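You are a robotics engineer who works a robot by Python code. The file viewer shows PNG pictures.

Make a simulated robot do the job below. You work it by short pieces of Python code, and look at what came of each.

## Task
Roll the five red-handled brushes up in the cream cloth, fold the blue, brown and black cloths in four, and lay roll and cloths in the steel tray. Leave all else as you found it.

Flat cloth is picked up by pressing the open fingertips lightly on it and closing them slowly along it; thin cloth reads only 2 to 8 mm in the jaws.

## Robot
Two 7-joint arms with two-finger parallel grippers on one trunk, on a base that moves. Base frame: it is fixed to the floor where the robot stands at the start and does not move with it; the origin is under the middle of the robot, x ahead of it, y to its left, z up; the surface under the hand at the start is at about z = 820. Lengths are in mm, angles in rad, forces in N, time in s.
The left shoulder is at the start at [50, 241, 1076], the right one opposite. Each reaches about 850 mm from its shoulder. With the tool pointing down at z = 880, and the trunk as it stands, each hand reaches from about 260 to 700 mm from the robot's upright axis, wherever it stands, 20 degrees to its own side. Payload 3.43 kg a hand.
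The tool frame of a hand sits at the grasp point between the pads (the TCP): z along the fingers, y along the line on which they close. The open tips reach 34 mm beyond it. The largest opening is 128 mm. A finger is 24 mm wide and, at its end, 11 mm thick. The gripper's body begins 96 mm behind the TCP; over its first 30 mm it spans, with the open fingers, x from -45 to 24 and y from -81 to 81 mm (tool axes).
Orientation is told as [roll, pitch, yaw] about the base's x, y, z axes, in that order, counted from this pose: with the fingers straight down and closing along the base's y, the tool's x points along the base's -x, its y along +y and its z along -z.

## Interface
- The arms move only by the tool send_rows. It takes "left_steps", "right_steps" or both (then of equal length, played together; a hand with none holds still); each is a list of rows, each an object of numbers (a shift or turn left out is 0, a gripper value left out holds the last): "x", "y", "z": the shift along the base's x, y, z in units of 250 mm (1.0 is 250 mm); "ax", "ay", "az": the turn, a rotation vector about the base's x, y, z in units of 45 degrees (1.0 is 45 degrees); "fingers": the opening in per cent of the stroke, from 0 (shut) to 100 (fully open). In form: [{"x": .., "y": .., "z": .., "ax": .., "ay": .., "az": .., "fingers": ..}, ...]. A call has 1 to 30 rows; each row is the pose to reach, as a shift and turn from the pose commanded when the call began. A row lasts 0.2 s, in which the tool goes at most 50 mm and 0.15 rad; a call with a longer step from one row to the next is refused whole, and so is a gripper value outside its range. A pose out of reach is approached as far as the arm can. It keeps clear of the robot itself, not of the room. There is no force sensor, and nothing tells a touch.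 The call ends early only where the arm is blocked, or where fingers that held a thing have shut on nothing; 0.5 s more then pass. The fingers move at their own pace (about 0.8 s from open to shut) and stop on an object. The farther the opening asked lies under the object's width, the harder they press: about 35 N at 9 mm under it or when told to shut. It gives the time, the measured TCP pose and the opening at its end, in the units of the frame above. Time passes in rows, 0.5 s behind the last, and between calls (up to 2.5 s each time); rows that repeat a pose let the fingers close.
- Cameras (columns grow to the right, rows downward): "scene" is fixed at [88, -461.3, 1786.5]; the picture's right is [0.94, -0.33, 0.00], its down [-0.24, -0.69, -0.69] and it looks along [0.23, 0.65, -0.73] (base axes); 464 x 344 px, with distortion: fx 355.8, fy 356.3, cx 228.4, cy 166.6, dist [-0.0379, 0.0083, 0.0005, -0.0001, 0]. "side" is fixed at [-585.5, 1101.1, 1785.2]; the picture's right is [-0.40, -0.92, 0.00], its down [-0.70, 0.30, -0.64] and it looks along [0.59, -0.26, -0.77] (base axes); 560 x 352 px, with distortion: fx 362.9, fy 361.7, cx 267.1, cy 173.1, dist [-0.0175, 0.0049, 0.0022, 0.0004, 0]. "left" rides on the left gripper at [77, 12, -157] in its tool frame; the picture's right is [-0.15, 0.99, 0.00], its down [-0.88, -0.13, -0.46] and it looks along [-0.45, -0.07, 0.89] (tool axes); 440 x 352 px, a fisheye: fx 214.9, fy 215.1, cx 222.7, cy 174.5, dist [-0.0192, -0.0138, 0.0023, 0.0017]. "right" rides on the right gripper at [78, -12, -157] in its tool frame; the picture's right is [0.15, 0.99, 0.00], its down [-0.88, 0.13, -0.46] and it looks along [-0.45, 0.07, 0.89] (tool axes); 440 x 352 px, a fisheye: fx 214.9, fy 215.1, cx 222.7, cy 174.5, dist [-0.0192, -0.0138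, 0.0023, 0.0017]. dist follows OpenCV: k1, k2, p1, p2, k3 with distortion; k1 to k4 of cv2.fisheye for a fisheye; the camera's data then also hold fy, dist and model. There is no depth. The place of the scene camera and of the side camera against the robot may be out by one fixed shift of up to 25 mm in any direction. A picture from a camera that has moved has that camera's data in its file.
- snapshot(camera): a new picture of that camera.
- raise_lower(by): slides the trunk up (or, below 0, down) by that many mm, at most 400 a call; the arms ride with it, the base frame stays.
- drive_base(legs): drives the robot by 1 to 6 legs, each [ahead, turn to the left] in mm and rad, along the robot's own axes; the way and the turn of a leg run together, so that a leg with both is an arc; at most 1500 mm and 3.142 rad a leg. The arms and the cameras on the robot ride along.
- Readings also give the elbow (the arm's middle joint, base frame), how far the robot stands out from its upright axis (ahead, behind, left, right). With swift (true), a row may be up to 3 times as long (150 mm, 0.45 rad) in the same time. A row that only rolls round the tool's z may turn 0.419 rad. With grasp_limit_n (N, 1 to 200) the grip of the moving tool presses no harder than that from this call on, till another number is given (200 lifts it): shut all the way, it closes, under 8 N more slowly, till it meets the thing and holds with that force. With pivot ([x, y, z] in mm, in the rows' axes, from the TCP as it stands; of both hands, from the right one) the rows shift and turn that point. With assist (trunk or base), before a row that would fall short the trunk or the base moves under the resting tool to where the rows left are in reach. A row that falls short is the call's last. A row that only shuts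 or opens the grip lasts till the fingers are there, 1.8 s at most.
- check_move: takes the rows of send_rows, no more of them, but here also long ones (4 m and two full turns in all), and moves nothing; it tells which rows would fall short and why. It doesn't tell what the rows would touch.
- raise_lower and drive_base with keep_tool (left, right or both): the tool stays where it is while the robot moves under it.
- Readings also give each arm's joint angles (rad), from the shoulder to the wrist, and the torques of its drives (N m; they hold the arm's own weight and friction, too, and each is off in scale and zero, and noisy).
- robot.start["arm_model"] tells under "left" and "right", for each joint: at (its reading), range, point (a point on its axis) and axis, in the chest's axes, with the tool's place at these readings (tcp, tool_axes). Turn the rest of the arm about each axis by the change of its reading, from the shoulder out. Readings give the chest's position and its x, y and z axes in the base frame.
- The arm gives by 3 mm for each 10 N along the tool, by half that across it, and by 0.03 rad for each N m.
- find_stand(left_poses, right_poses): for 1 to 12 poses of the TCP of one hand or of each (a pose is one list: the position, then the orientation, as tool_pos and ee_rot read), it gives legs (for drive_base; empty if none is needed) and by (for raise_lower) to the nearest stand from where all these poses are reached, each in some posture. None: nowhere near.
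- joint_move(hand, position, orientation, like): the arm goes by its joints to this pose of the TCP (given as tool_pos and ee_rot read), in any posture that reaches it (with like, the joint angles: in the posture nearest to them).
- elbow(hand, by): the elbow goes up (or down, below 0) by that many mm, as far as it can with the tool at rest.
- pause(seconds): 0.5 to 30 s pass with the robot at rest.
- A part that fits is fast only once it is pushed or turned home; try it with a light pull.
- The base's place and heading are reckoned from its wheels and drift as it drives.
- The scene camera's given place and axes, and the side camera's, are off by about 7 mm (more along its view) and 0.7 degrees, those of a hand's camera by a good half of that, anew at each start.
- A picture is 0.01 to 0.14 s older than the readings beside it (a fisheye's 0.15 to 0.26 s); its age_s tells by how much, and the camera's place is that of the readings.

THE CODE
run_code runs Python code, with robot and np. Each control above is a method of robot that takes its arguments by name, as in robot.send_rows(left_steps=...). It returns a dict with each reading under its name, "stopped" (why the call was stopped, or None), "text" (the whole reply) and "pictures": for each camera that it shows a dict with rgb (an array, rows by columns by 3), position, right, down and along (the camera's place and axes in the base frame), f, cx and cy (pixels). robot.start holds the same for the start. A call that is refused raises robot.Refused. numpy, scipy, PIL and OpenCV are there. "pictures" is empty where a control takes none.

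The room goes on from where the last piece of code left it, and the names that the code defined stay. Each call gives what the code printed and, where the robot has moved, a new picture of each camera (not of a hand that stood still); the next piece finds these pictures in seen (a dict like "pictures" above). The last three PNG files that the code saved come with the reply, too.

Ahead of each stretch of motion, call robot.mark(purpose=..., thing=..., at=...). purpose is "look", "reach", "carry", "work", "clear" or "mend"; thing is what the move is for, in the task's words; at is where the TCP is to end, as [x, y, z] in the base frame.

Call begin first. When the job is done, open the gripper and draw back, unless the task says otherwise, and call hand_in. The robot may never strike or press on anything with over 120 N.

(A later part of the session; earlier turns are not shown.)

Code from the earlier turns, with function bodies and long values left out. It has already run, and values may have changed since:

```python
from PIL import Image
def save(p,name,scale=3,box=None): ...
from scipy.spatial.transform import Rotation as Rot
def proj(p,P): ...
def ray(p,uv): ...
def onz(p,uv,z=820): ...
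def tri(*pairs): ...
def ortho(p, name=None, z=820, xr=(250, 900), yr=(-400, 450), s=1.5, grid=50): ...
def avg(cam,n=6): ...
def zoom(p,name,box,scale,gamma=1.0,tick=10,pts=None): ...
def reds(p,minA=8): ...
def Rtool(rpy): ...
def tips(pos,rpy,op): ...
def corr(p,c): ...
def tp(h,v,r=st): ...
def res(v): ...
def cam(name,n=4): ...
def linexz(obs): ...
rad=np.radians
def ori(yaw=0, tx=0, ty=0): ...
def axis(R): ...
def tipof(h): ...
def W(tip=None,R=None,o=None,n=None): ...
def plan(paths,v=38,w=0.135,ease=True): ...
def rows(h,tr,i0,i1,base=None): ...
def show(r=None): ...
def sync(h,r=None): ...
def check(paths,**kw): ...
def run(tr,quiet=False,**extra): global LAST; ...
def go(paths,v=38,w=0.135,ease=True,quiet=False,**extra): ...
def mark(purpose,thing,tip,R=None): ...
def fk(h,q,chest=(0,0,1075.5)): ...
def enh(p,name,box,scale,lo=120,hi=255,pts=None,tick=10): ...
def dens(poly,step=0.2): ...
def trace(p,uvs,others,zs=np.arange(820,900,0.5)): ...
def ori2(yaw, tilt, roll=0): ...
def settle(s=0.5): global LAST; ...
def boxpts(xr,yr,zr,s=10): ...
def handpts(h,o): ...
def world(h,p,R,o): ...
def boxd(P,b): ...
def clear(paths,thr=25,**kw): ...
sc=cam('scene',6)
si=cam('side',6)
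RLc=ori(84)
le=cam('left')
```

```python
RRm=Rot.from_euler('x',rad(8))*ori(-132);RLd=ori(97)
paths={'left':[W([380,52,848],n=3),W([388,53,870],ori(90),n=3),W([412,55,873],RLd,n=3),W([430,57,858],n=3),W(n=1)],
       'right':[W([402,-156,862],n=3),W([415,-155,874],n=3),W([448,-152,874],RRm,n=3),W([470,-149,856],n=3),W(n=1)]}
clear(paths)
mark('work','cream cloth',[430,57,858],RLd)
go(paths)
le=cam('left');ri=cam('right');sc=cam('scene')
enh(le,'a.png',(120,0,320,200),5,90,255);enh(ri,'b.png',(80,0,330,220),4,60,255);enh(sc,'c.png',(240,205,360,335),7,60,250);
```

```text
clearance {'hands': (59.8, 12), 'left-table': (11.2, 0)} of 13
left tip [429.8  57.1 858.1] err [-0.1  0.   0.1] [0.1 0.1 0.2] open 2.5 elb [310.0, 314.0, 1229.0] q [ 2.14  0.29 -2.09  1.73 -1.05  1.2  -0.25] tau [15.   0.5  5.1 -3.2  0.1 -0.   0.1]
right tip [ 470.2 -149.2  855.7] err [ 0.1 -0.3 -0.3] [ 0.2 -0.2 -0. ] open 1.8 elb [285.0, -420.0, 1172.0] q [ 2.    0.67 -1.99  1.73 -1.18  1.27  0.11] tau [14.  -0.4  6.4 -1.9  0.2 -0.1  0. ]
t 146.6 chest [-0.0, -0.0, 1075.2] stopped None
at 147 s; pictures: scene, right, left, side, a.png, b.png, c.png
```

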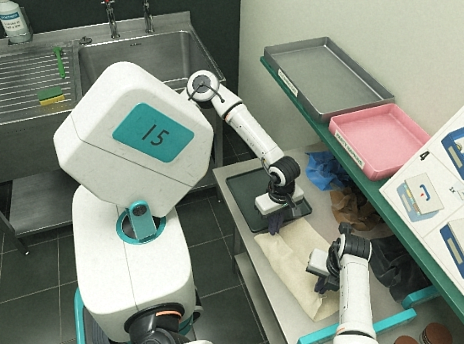

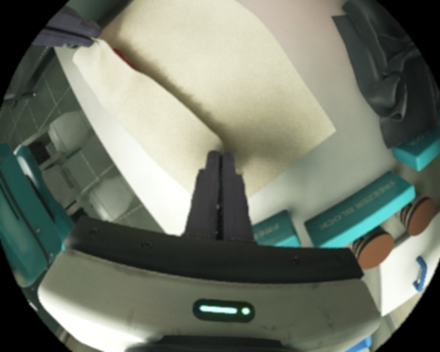

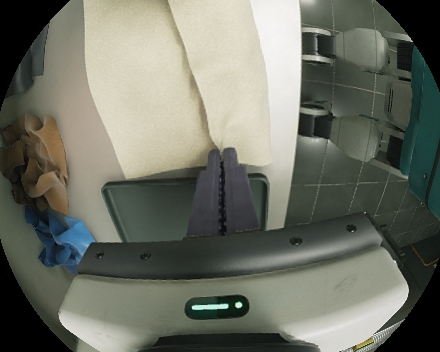

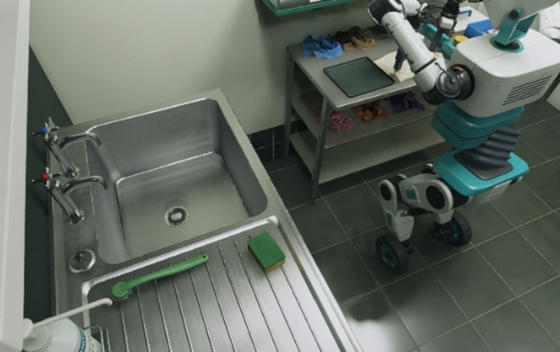

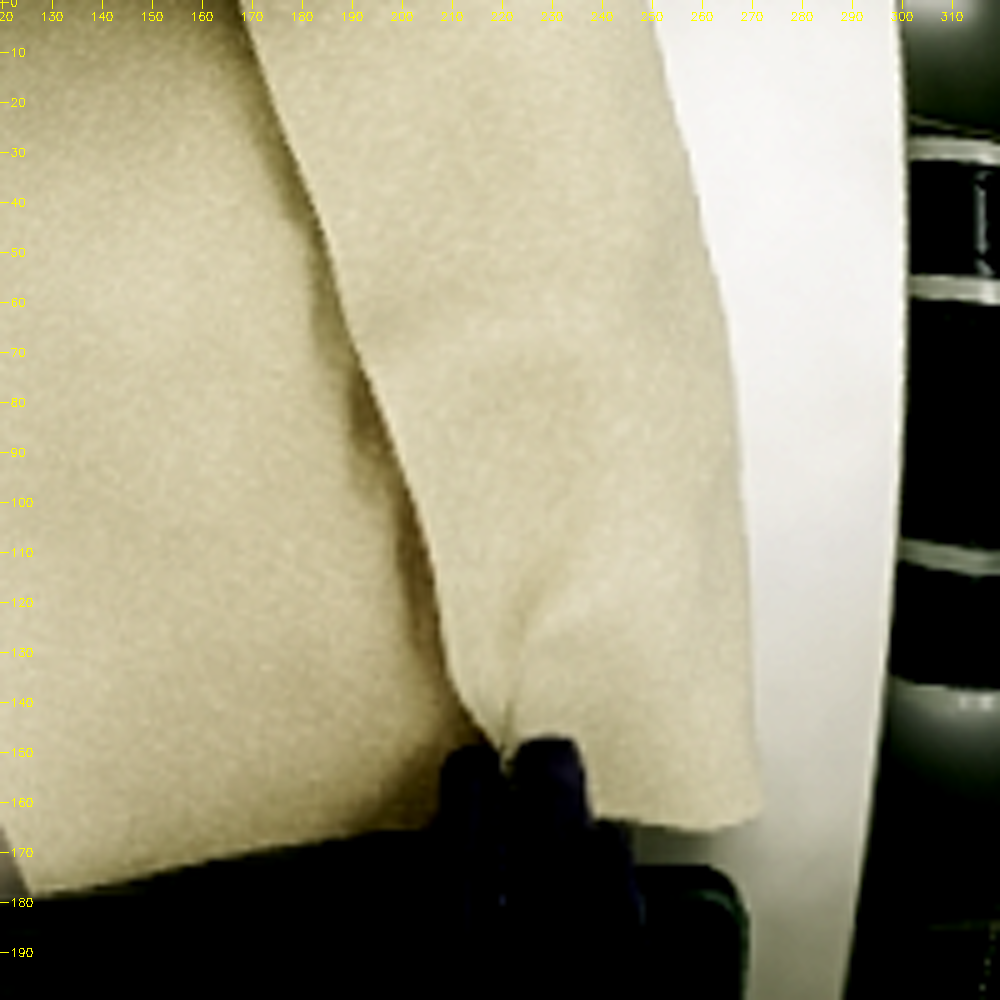

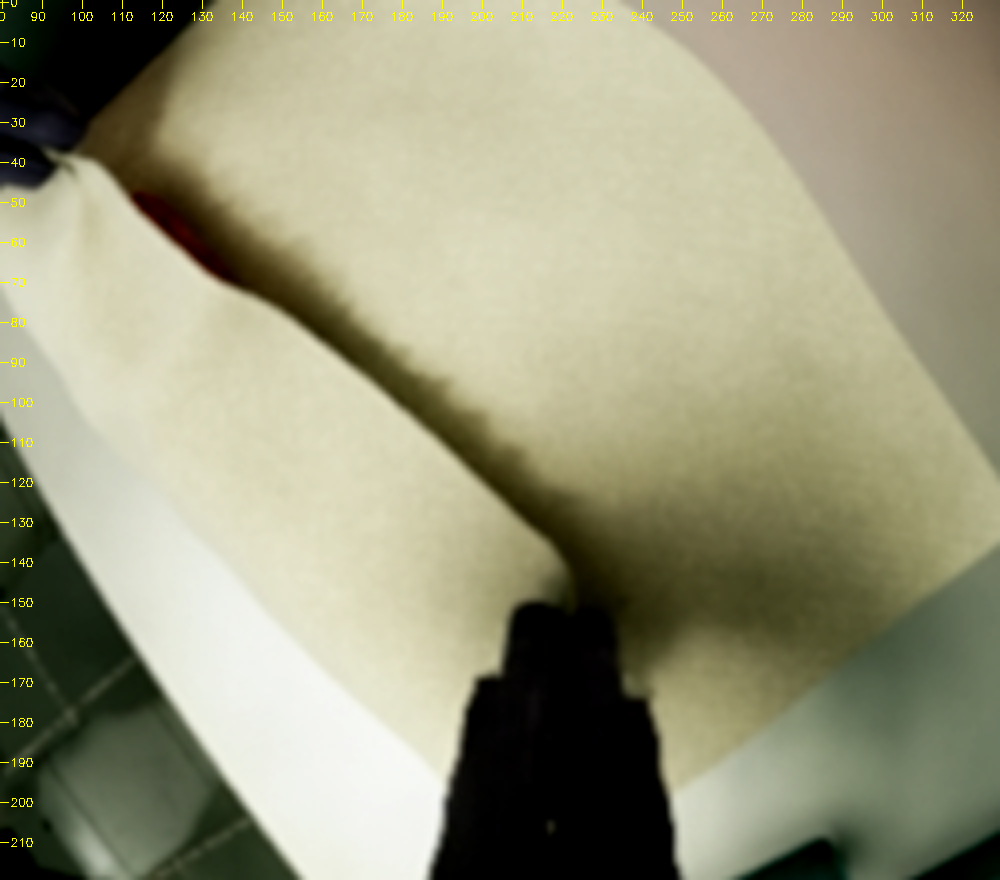

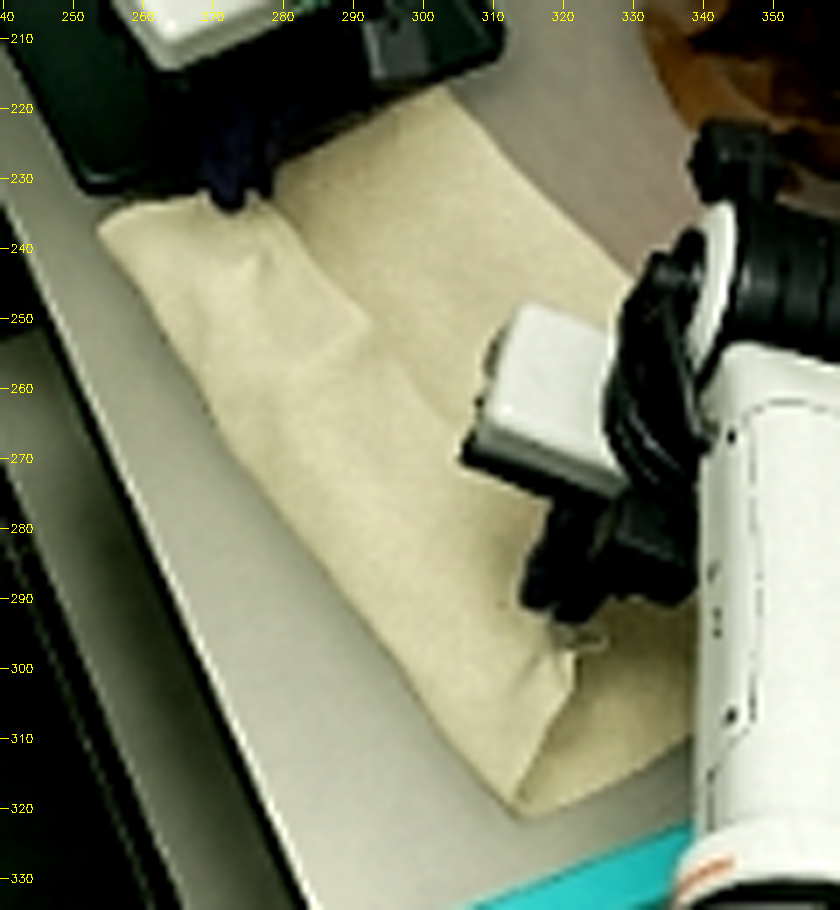

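```python
mark('work','cream cloth',[434,57,846],RLd)
go({'left':[W([434,57,846],n=3)],'right':[W([472,-149,838],n=3)]},quiet=True)
mark('clear','cream cloth',[450,62,885],RLd)
go({'left':[W([441,57,846],o=18,n=3),W([450,62,885],o=24,n=3)],'right':[W([472,-151,838],o=18,n=3),W([480,-160,882],o=24,n=3)]},quiet=True)
RFL=ori2(8,-9);RFR=ori2(4,-15)
paths={'left':[W([500,72,893],ori2(55,-5),34),W([542,56,862],RFL,42),W(n=1)],'right':[W([520,-178,893],ori(-65,0,-8),34),W([572,-156,862],RFR,42),W()]}
clear(paths);check(paths)
mark('reach','cream cloth',[542,56,862],RFL)
go(paths)
le=cam('left',6);ri=cam('right',6);sc=cam('scene',6)
a=ortho(le,None,z=821,xr=(340,620),yr=(-220,110),s=2.3,grid=20);b=ortho(ri,None,z=821,xr=(340,620),yr=(-220,110),s=2.3,grid=20)
Image.fromarray(np.hstack([a,b])).save('a.png');enh(sc,'c.png',(240,205,360,335),7,60,250);
```

```text
clearance {'hands': (35.4, 15)} of 19
19 rows: every row is in reach
left tip [541.8  55.8 862.3] err [-0.3 -0.3  0.3] [ 0.  -0.2  0. ] open 42.5 elb [337.0, 297.0, 1182.0] q [ 1.95  0.24 -1.95  1.41 -1.31  1.31 -1.92] tau [16.   0.2  6.  -2.8 -0.   0.1  0. ]
right tip [ 572.1 -156.4  862.1] err [ 0.2 -0.3  0.2] [-0.2  0.2 -0.3] open 41.0 elb [312.0, -390.0, 1152.0] q [ 1.87  0.56 -1.86  1.56 -1.52  1.3  -2.23] tau [15.9 -0.8  6.6 -1.4 -0.1 -0.1  0. ]
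t 153.6 chest [0.0, 0.0, 1076.2] stopped None
at 154 s; pictures: scene, right, left, side, a.png, c.png
```

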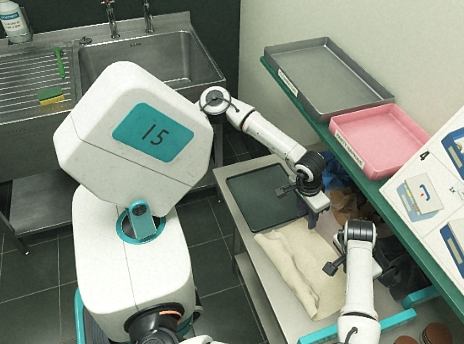

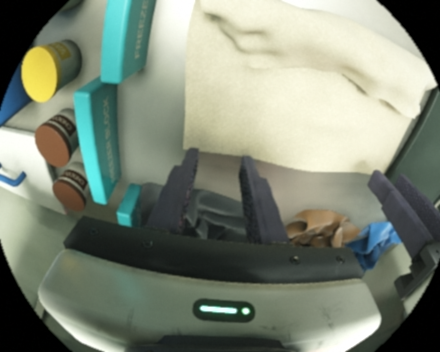

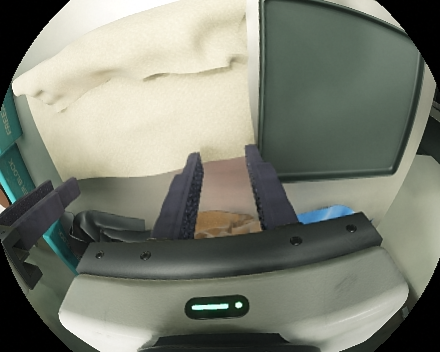

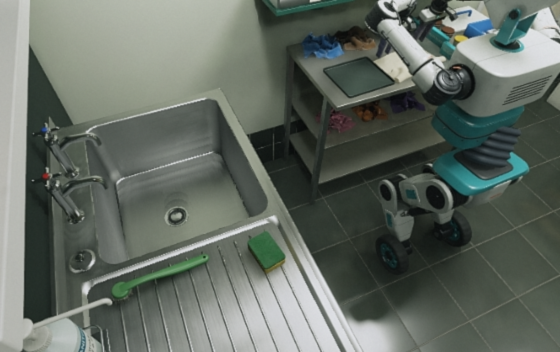

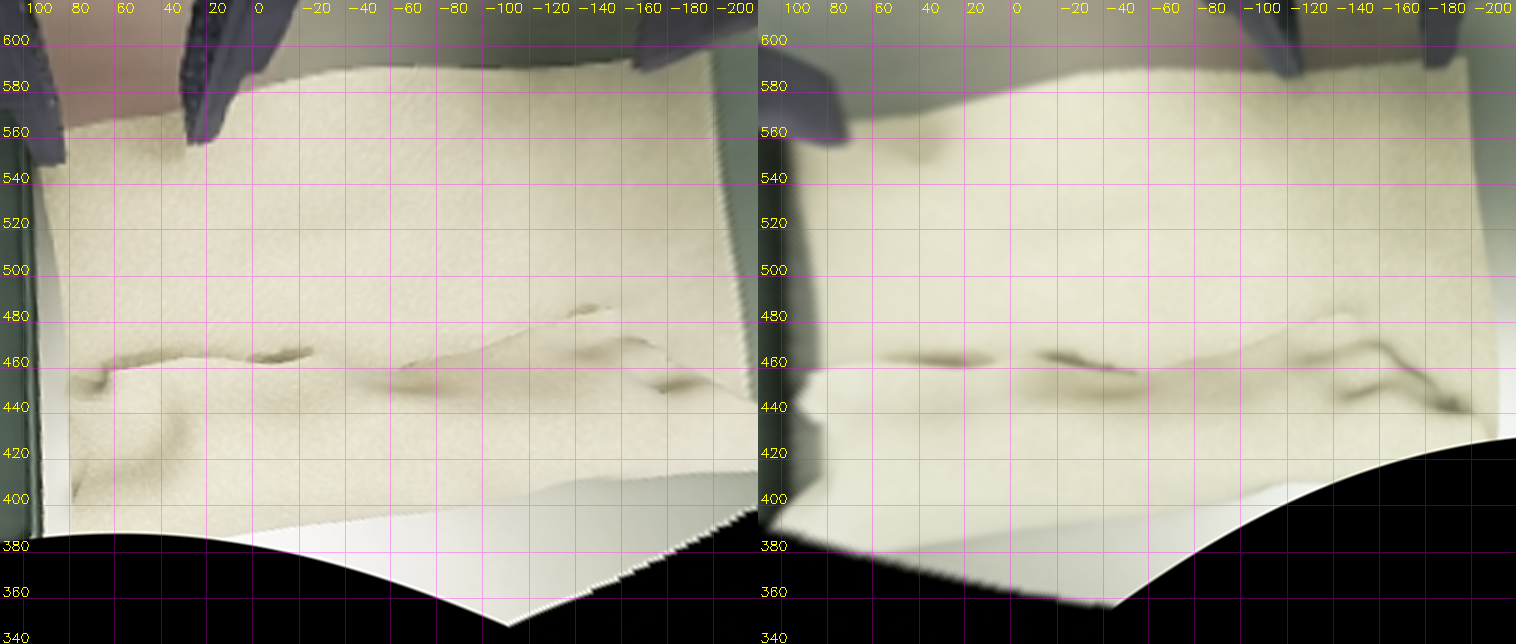

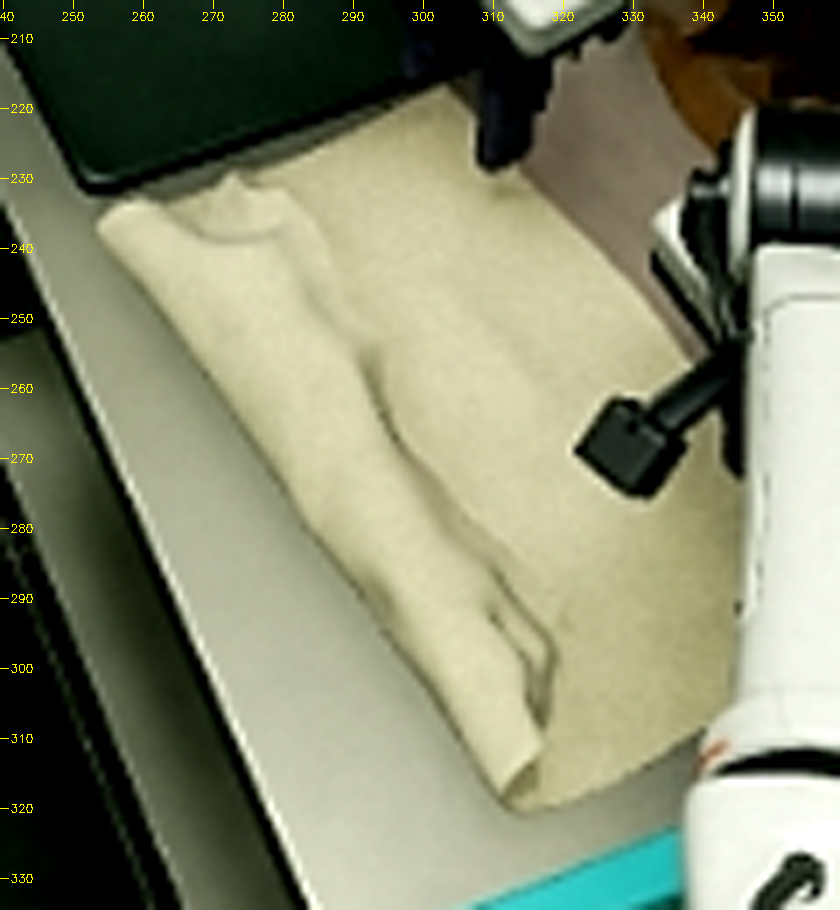

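```python
paths={'left':[W([559,50,840],n=2),W([559,50,822.4],n=4)],'right':[W([584,-157,841],n=2),W([584,-157,823.6],n=4)]}
clear(paths)
mark('reach','cream cloth',[559,50,822.4],RFL)
go(paths)
le=cam('left');ri=cam('right')
a=enh(le,None,(140,110,310,200),6,40,255);b=enh(ri,None,(140,110,310,200),6,40,255);Image.fromarray(np.vstack([a,b])).save('a.png')
```

```text
clearance {'hands': (37.0, 5), 'left-shelf': (15.5, 1), 'left-table': (0.5, 5), 'right-shelf': (20.4, 1), 'right-table': (0.5, 5)} of 6
left tip [559.1  49.8 823.3] err [-0.  -0.3  0.9] [ 0.  -0.2  0.1] open 42.5 elb [347.0, 283.0, 1156.0] q [ 1.86  0.19 -1.98  1.32 -1.35  1.26 -1.94] tau [16.1  0.2  5.3 -2.5 -0.1 -0.1  0.1]
right tip [ 583.8 -157.   824.2] err [-0.1  0.1  0.7] [-0.1  0.1 -0.3] open 41.0 elb [319.0, -383.0, 1137.0] q [ 1.82  0.54 -1.91  1.51 -1.55  1.22 -2.24] tau [15.2 -0.4  6.4 -1.7  0.   0.  -0.1]
t 155.0 chest [-0.2, -0.0, 1075.4] stopped None
at 155 s; pictures: scene, right, left, side, a.png
```

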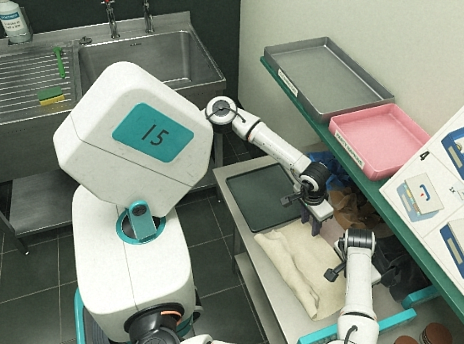

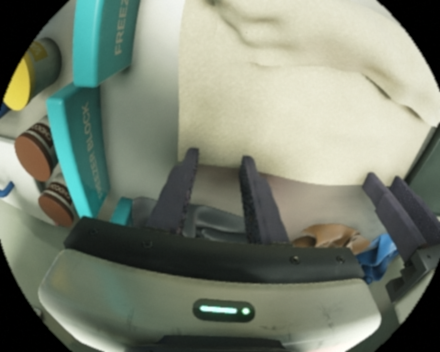

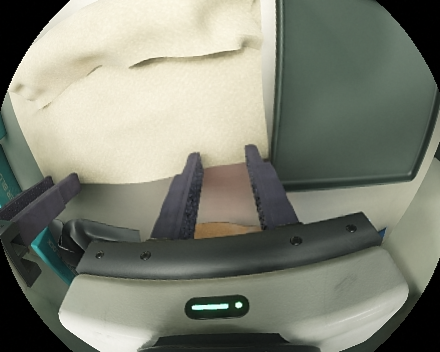

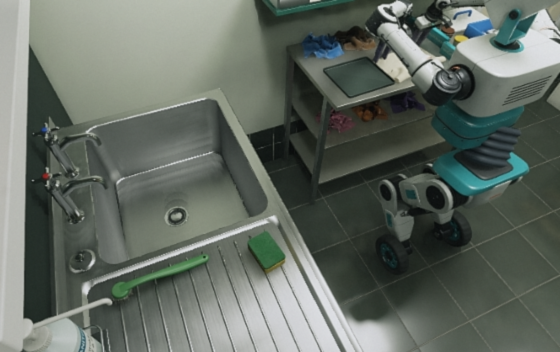

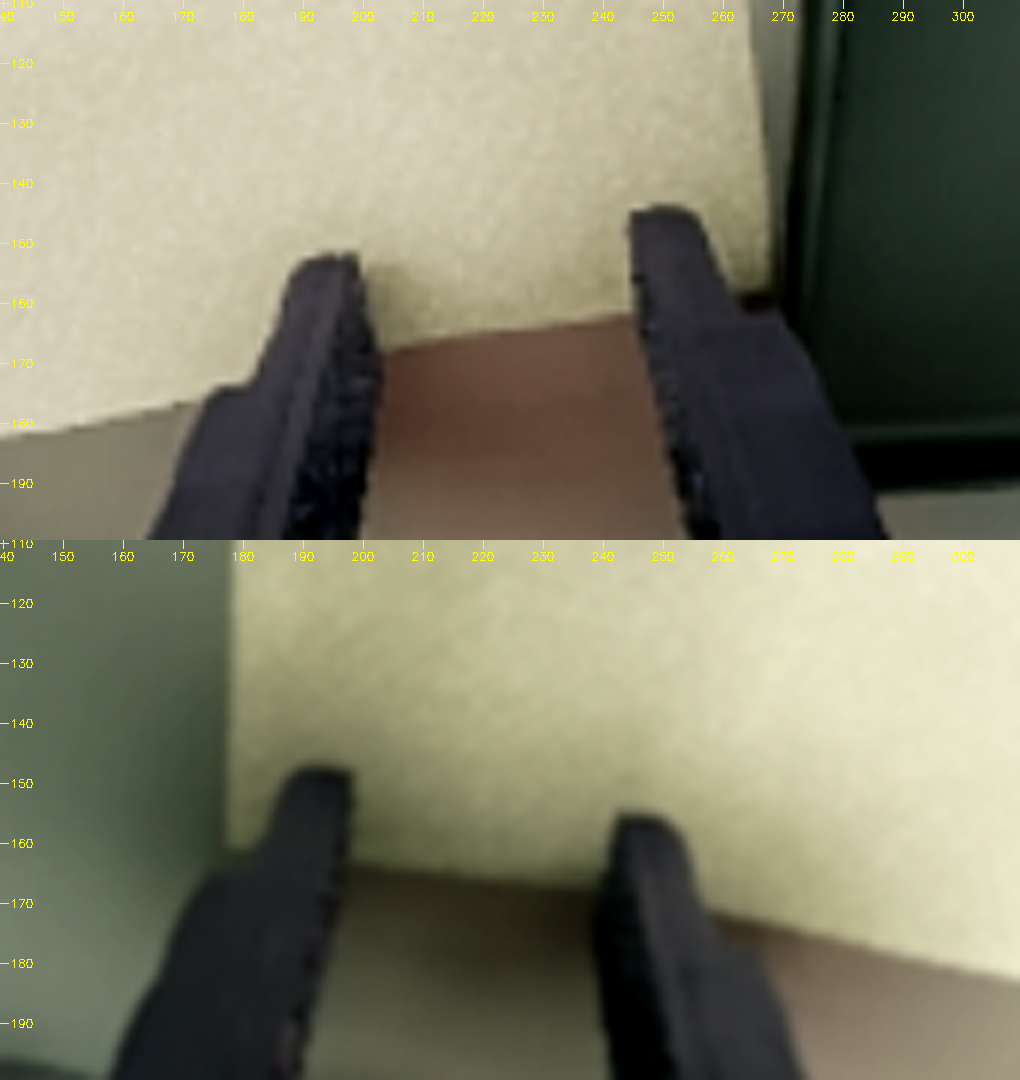

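```python
mark('work','cream cloth',[559,46,822.4],RFL)
go({'left':[W([559.5,46,822.4],o=0,n=9),W(n=1)],'right':[W([583.7,-153,823.6],o=0,n=9),W(n=1)]},ease=False)
le=cam('left');ri=cam('right')
a=enh(le,None,(100,60,330,200),4,40,255);b=enh(ri,None,(100,60,330,200),4,40,255);Image.fromarray(np.vstack([a,b])).save('a.png')
```

```text
left tip [559.5  44.5 823.6] err [-0.1 -1.4  1.2] [-0.2 -0.3 -0. ] open 1.4 elb [348.0, 279.0, 1156.0] q [ 1.86  0.18 -1.97  1.31 -1.35  1.26 -1.94] tau [15.9  2.   3.8 -2.5 -0.4  0.9  0. ]
right tip [ 583.  -151.8  824.2] err [-0.7  0.9  0.6] [ 0.5  0.  -0.1] open 1.9 elb [320.0, -383.0, 1136.0] q [ 1.82  0.53 -1.9   1.52 -1.55  1.21 -2.23] tau [14.8  1.6  4.8 -2.4 -0.6  0.7 -0. ]
t 169.3 chest [-0.3, -0.0, 1075.3] stopped None
at 169 s; pictures: scene, right, left, side, a.png
```

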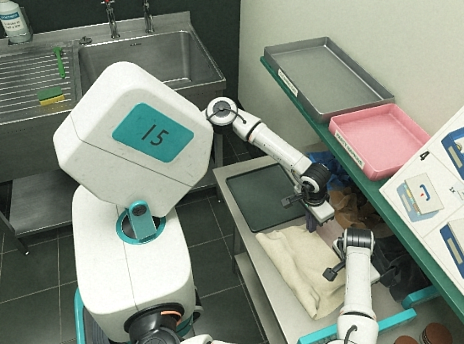

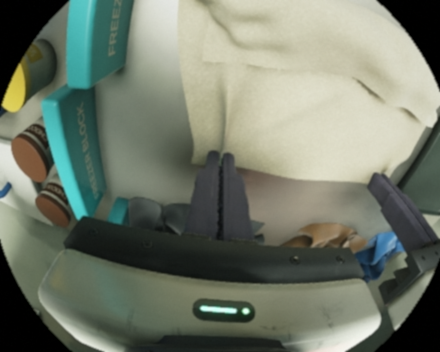

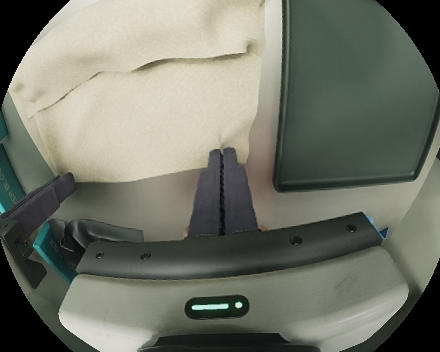

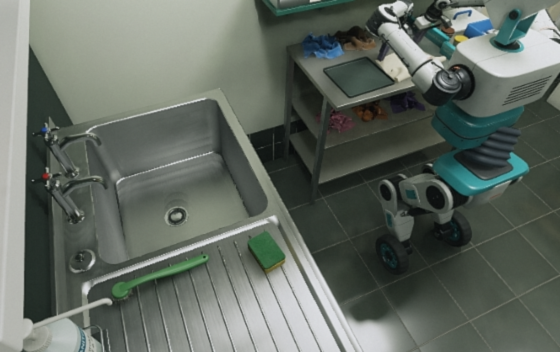

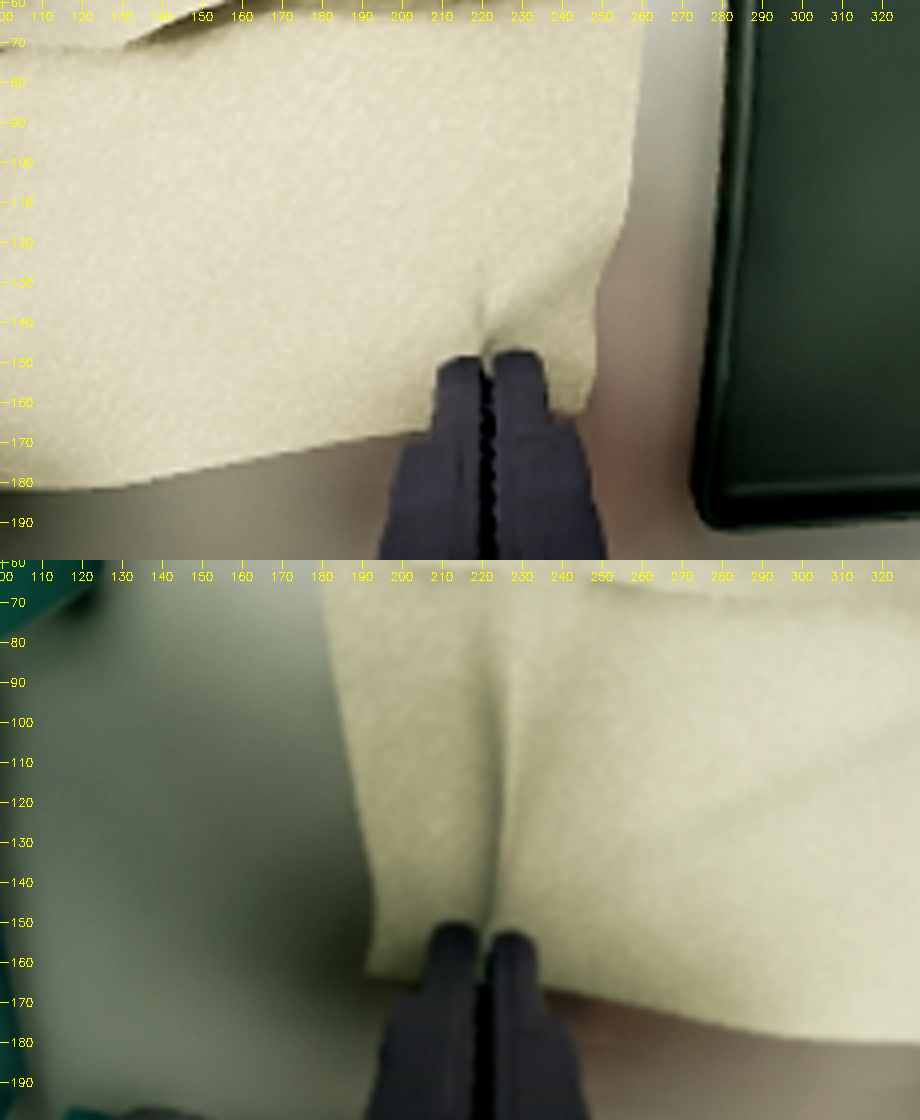

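```python
def wp(x,z,x0,y0,R,n=3): return W([x,y0+0.14*(x-x0),z],R,n=n)
tl=[-14,-20,-26,-31,-35]
Lp=[wp(x,z,559,42.5,ori2(8,t)) for (x,z),t in zip([(536,866),(490,899),(440,907),(396,888),(372,853)],tl)]
Rp=[wp(x,z,584,-150,ori2(6,t)) for (x,z),t in zip([(562,864),(520,893),(473,900),(430,882),(406,850)],[-18,-22,-27,-31,-35])]
paths={'left':Lp+[W(n=1)],'right':Rp+[W(n=1)]}
clear(paths);r=check(paths)
assert r['every row is in reach']
mark('work','cream cloth',Lp[-1]['tip'],Lp[-1]['R'])
go(paths)
le=cam('left');ri=cam('right');sc=cam('scene');si=cam('side')
a=enh(le,None,(60,80,380,230),4,60,255);b=enh(ri,None,(100,80,420,230),4,60,255);Image.fromarray(np.vstack([a,b])).save('a.png');enh(sc,'c.png',(230,205,360,340),7,40,250);
```

```text
clearance {'hands': (22.5, 14), 'left-table': (11.9, 0), 'right-table': (11.3, 0)} of 16
16 rows: right hand would fall short: row 14, 15, 16 (row 14: joint 4 at its end (1 is at the shoulder); short by 10.0 mm and 0.017 rad; the last pose is in reach with the trunk moved by -100.0 mm; with assist the robot looks for a place from which the rows are in reach)
Traceback (most recent call last):
  File "code52", line 8, in <module>
    assert r['every row is in reach']
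           ~^^^^^^^^^^^^^^^^^^^^^^^^^
KeyError: 'every row is in reach'
at 169 s; pictures: scene, side
```

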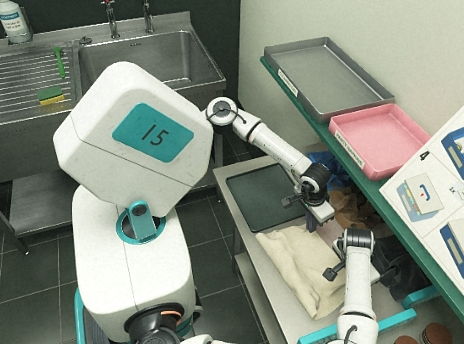

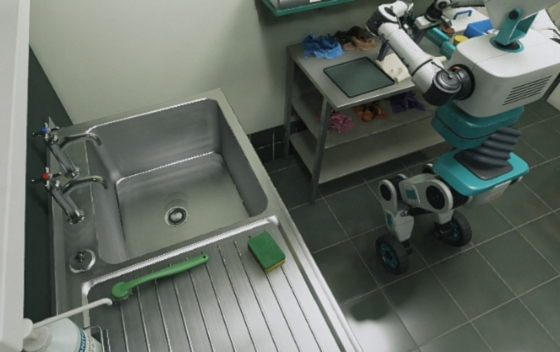

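```python
def ok(paths,**kw):
    r=check(paths,**kw);assert r.get('every row is in reach') is not None or 'every row is in reach' in r['text']
Lp=[wp(x,z,559,42.5,ori2(8,t)) for (x,z),t in zip([(536,866),(490,898),(440,905),(396,886),(371,853)],[-14,-19,-23,-26,-28])]
Rp=[wp(x,z,584,-150,ori2(6,t)) for (x,z),t in zip([(562,864),(520,892),(473,898),(430,880),(405,850)],[-18,-21,-23,-25,-25])]
paths={'left':Lp+[W(n=1)],'right':Rp+[W(n=1)]}
clear(paths);ok(paths)
mark('work','cream cloth',Lp[-1]['tip'],Lp[-1]['R'])
go(paths)
le=cam('left');ri=cam('right');sc=cam('scene');si=cam('side')
a=enh(le,None,(60,80,380,230),4,60,255);b=enh(ri,None,(100,80,420,230),4,60,255);Image.fromarray(np.vstack([a,b])).save('a.png');enh(sc,'c.png',(230,205,360,340),7,40,250);
```

```text
clearance {'hands': (22.8, 11), 'left-table': (12.0, 0), 'right-table': (11.3, 0)} of 16
16 rows: every row is in reach
left tip [370.4  15.7 854.5] err [-0.7 -0.6  1.5] [-0.1 -0.2  0.3] open 1.4 elb [303.0, 244.0, 1255.0] q [ 2.21  0.07 -1.96  2.2  -1.63  1.23 -0.9 ] tau [10.1  2.7  3.6 -1.9  0.   0.2  0. ]
right tip [ 404.7 -174.4  852.7] err [-0.4  0.5  2.6] [ 0.4 -0.3 -0.1] open 1.9 elb [235.0, -477.0, 1157.0] q [ 2.02  0.92 -1.96  2.44 -1.86  1.28 -1.68] tau [ 8.  -2.1  3.6 -0.8  0.3  0.2  0. ]
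t 172.8 chest [-0.6, 0.2, 1075.3] stopped None
at 173 s; pictures: scene, right, left, side, a.png, c.png
```

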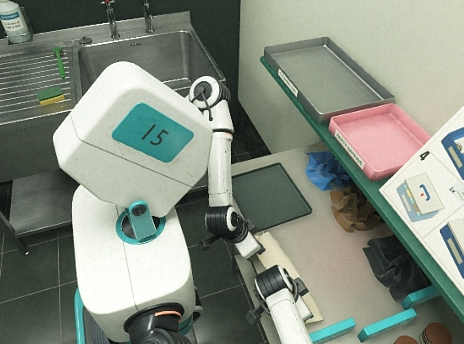

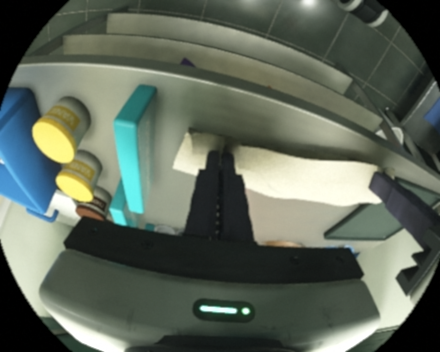

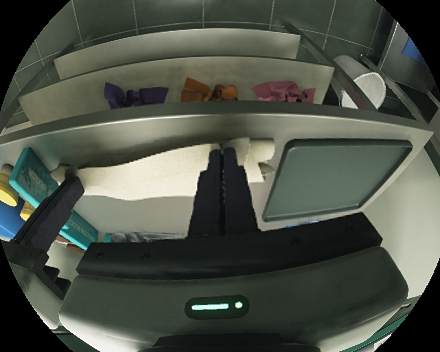

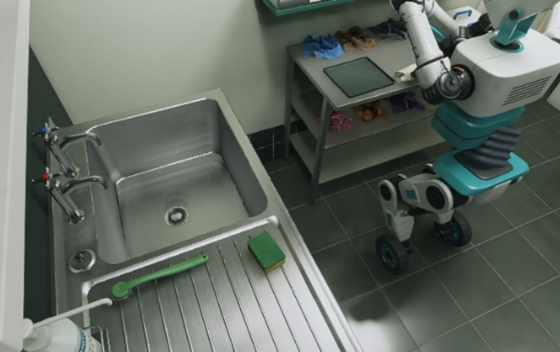

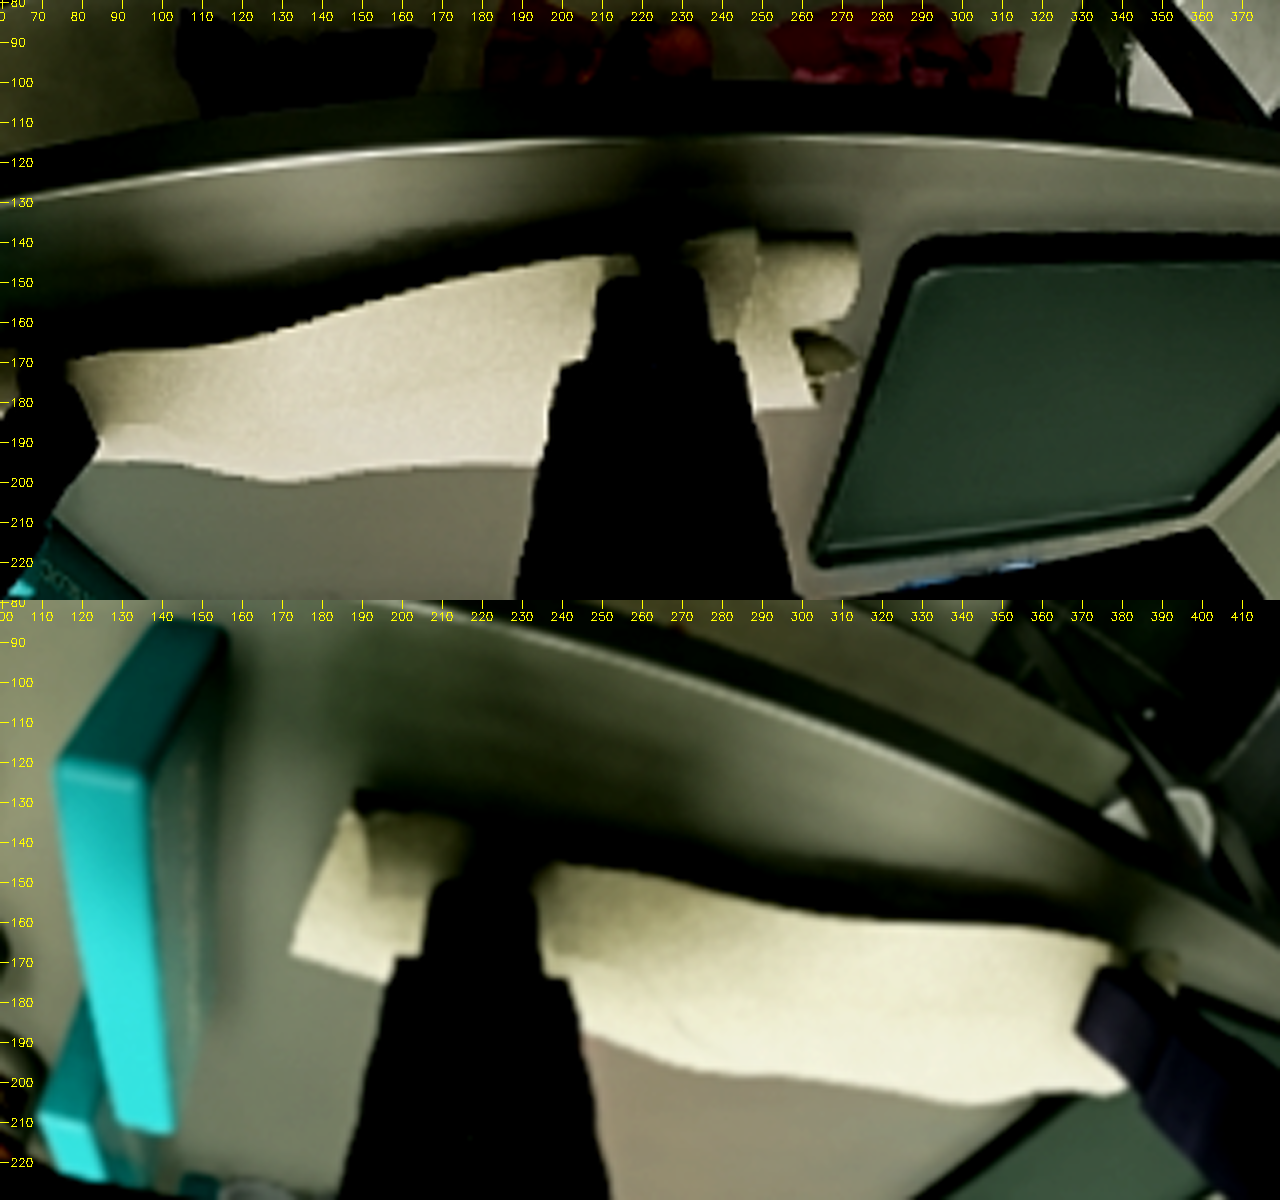

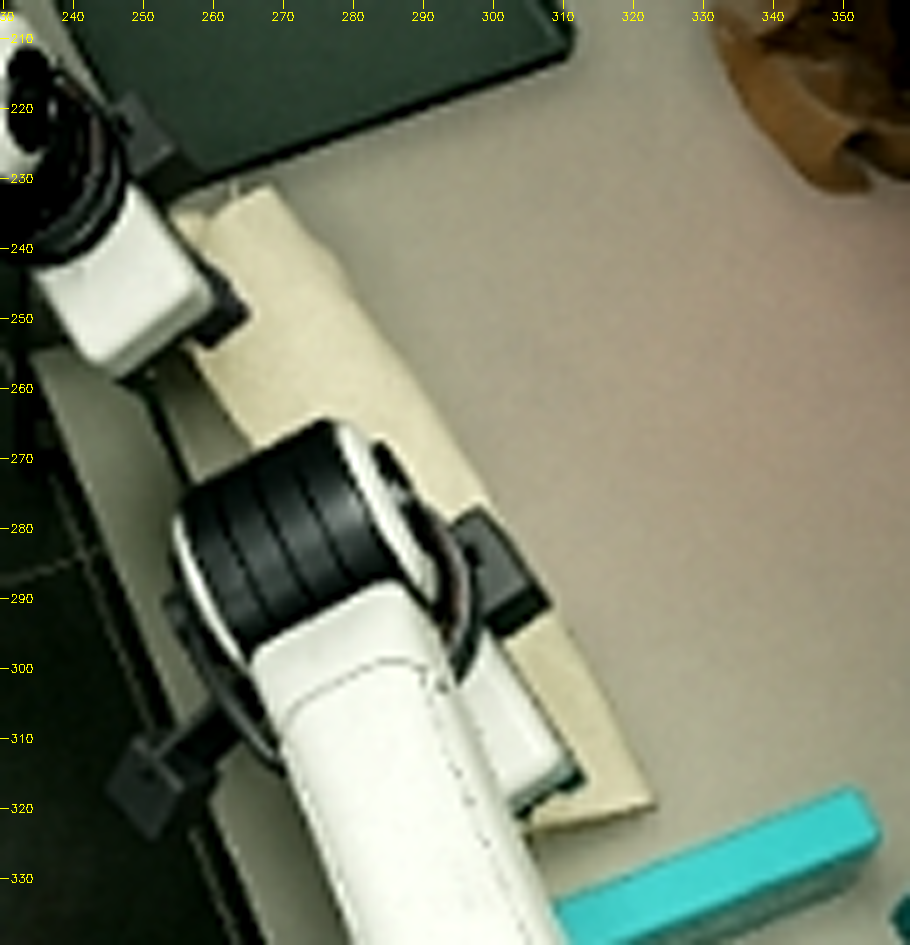

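```python
le=cam('left',8);ri=cam('right',8);sc=cam('scene',8);si=cam('side',8)
a=ortho(sc,None,z=835,xr=(320,520),yr=(-230,110),s=4,grid=20);Image.fromarray(a).save('a.png')
a=zoom(le,None,(50,110,300,215),5,gamma=0.55);b=zoom(ri,None,(160,110,410,215),5,gamma=0.55);Image.fromarray(np.vstack([a,b])).save('b.png')
enh(si,'c.png',(380,55,440,100),16,30,230)
print('shadow line',[onz(le,u,820).round() for u in [(272,138),(240,135),(200,136),(150,146),(110,157)]],[onz(ri,u,820).round() for u in [(190,127),(220,131),(280,140),(340,150)]])
```

```text
shadow line [array([379.,  74., 820.]), array([373.,  36., 820.]), array([373.,  -7., 820.]), array([383., -65., 820.]), array([ 397., -124.,  820.])] [array([ 397., -210.,  820.]), array([ 394., -178.,  820.]), array([ 386., -113.,  820.]), array([374., -36., 820.])]
at 173 s; pictures: a.png, b.png, c.png
```

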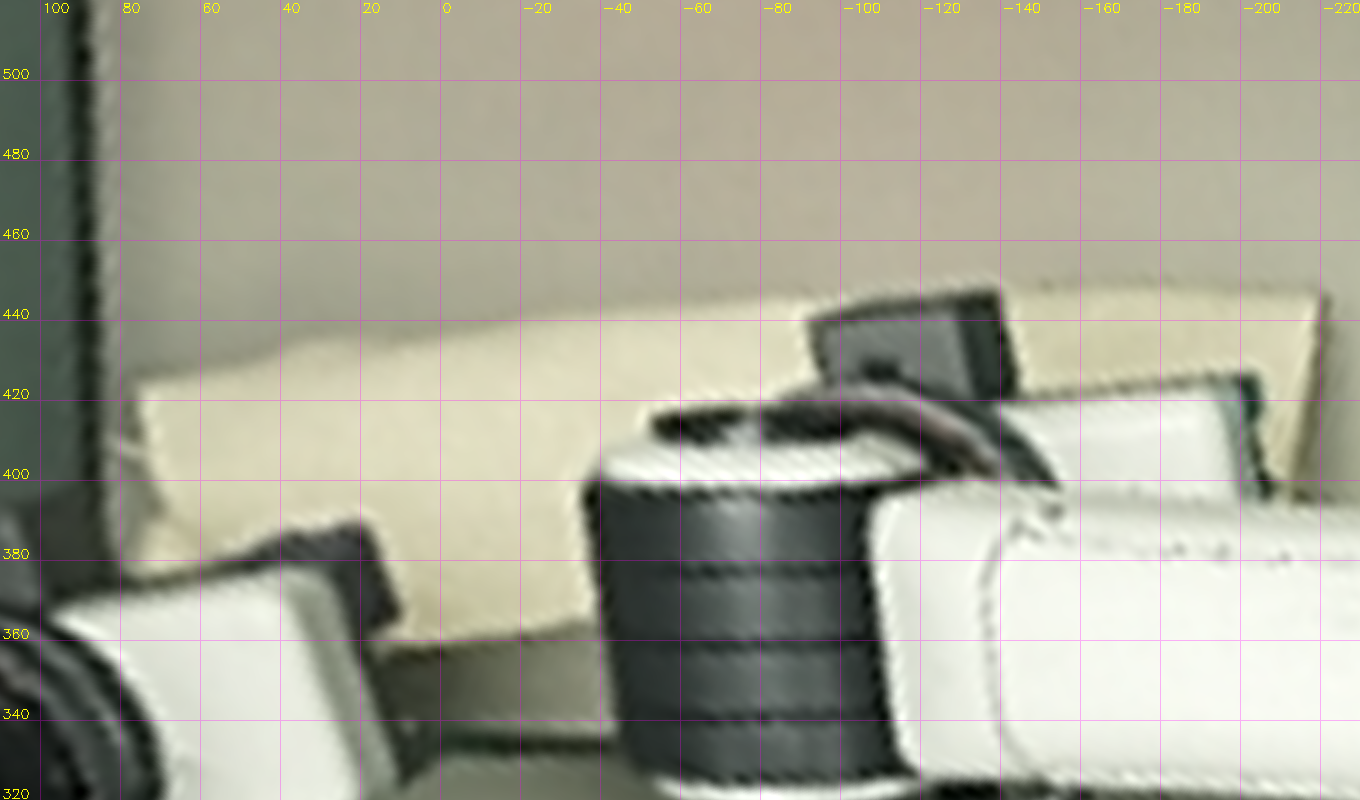

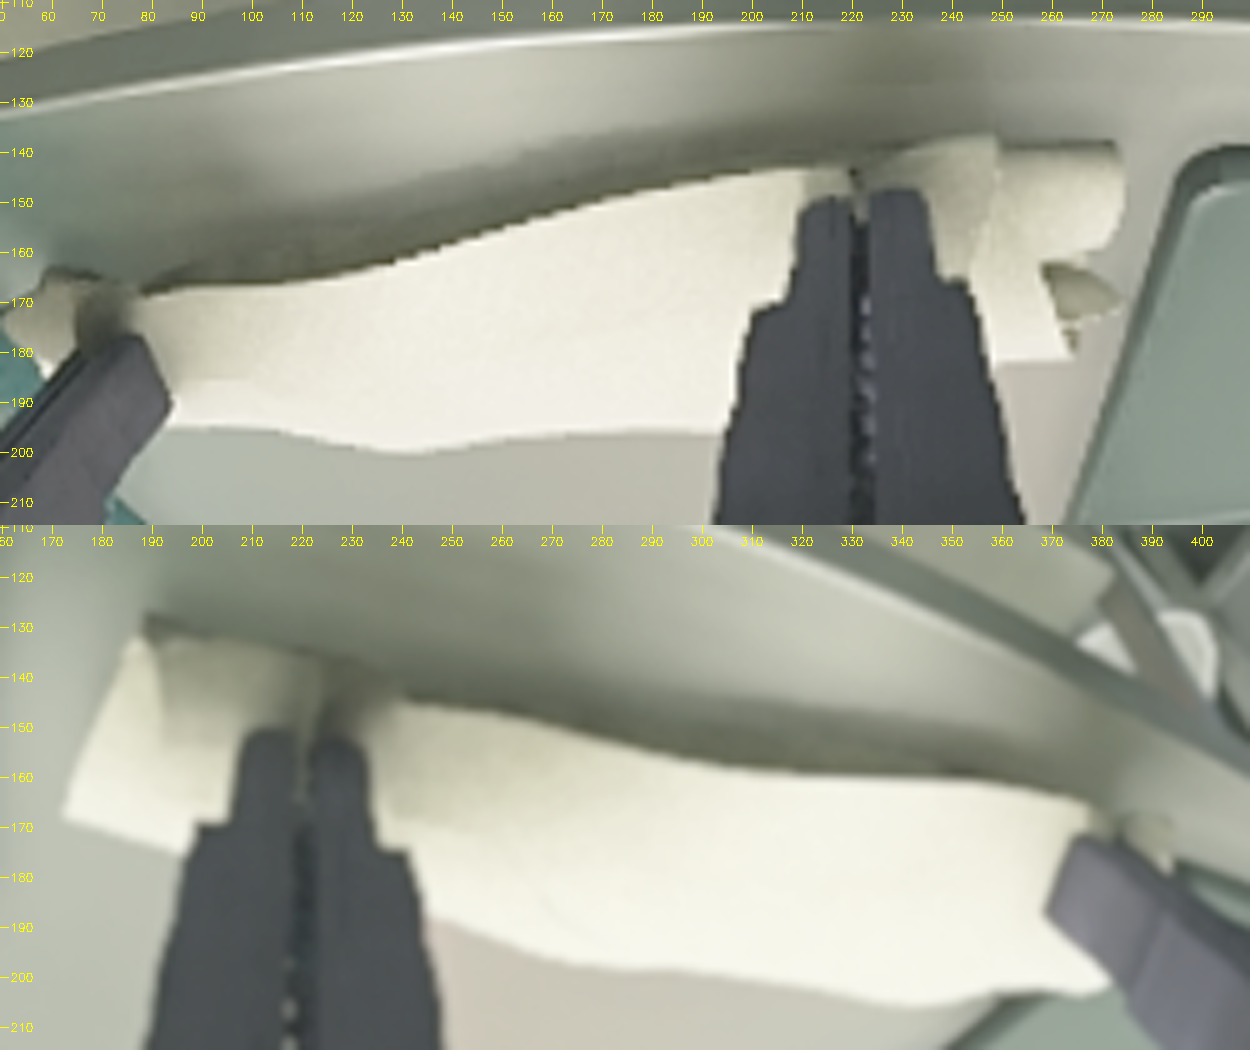

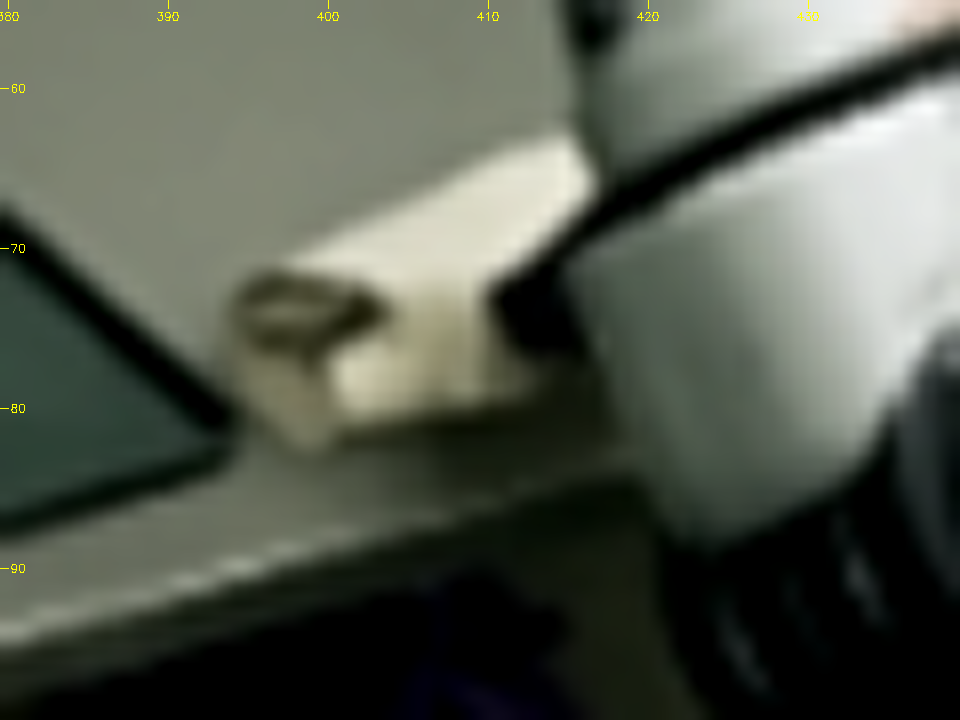

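```python
paths={'left':[W([368,15.5,856],o=16,n=3),W([352,18,868],o=22,n=3),W([365,45,905],ori2(30,-10),40,n=4),W(n=1)],
       'right':[W([402,-174,854.5],o=16,n=3),W([390,-176,866],ori2(6,-22),22,n=3),W([395,-190,905],ori2(-20,-8),40,n=4),W(n=1)]}
clear(paths);ok(paths)
mark('clear','cream cloth',[365,45,905],ori2(30,-10))
go(paths)
le=cam('left',8);ri=cam('right',8);sc=cam('scene',8);si=cam('side',8)
a=enh(le,None,(30,80,330,220),4.5,60,255);b=enh(ri,None,(140,80,440,220),4.5,60,255);Image.fromarray(np.vstack([a,b])).save('a.png');enh(sc,'b.png',(230,205,360,340),7,40,250);enh(si,'c.png',(380,55,440,100),16,30,230);
```

```text
clearance {'hands': (22.2, 2)} of 11
11 rows: every row is in reach
left tip [364.8  45.  904.9] err [-0.1  0.1 -0.1] [-0.1  0.2  0.3] open 40.4 elb [298.0, 311.0, 1249.0] q [ 2.2   0.29 -1.86  2.   -1.19  1.36 -1.04] tau [12.6  1.   4.9 -2.9 -0.2  0.   0.1]
right tip [ 394.7 -189.9  905.6] err [-0.4  0.1  0.6] [-0.  -0.  -0.3] open 39.8 elb [246.0, -455.0, 1187.0] q [ 2.11  0.82 -1.84  2.13 -1.34  1.5  -1.53] tau [11.4 -1.8  5.8 -2.  -0.1  0.   0. ]
t 175.3 chest [-0.2, -0.1, 1076.1] stopped None
at 175 s; pictures: scene, right, left, side, a.png, b.png, c.png
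```

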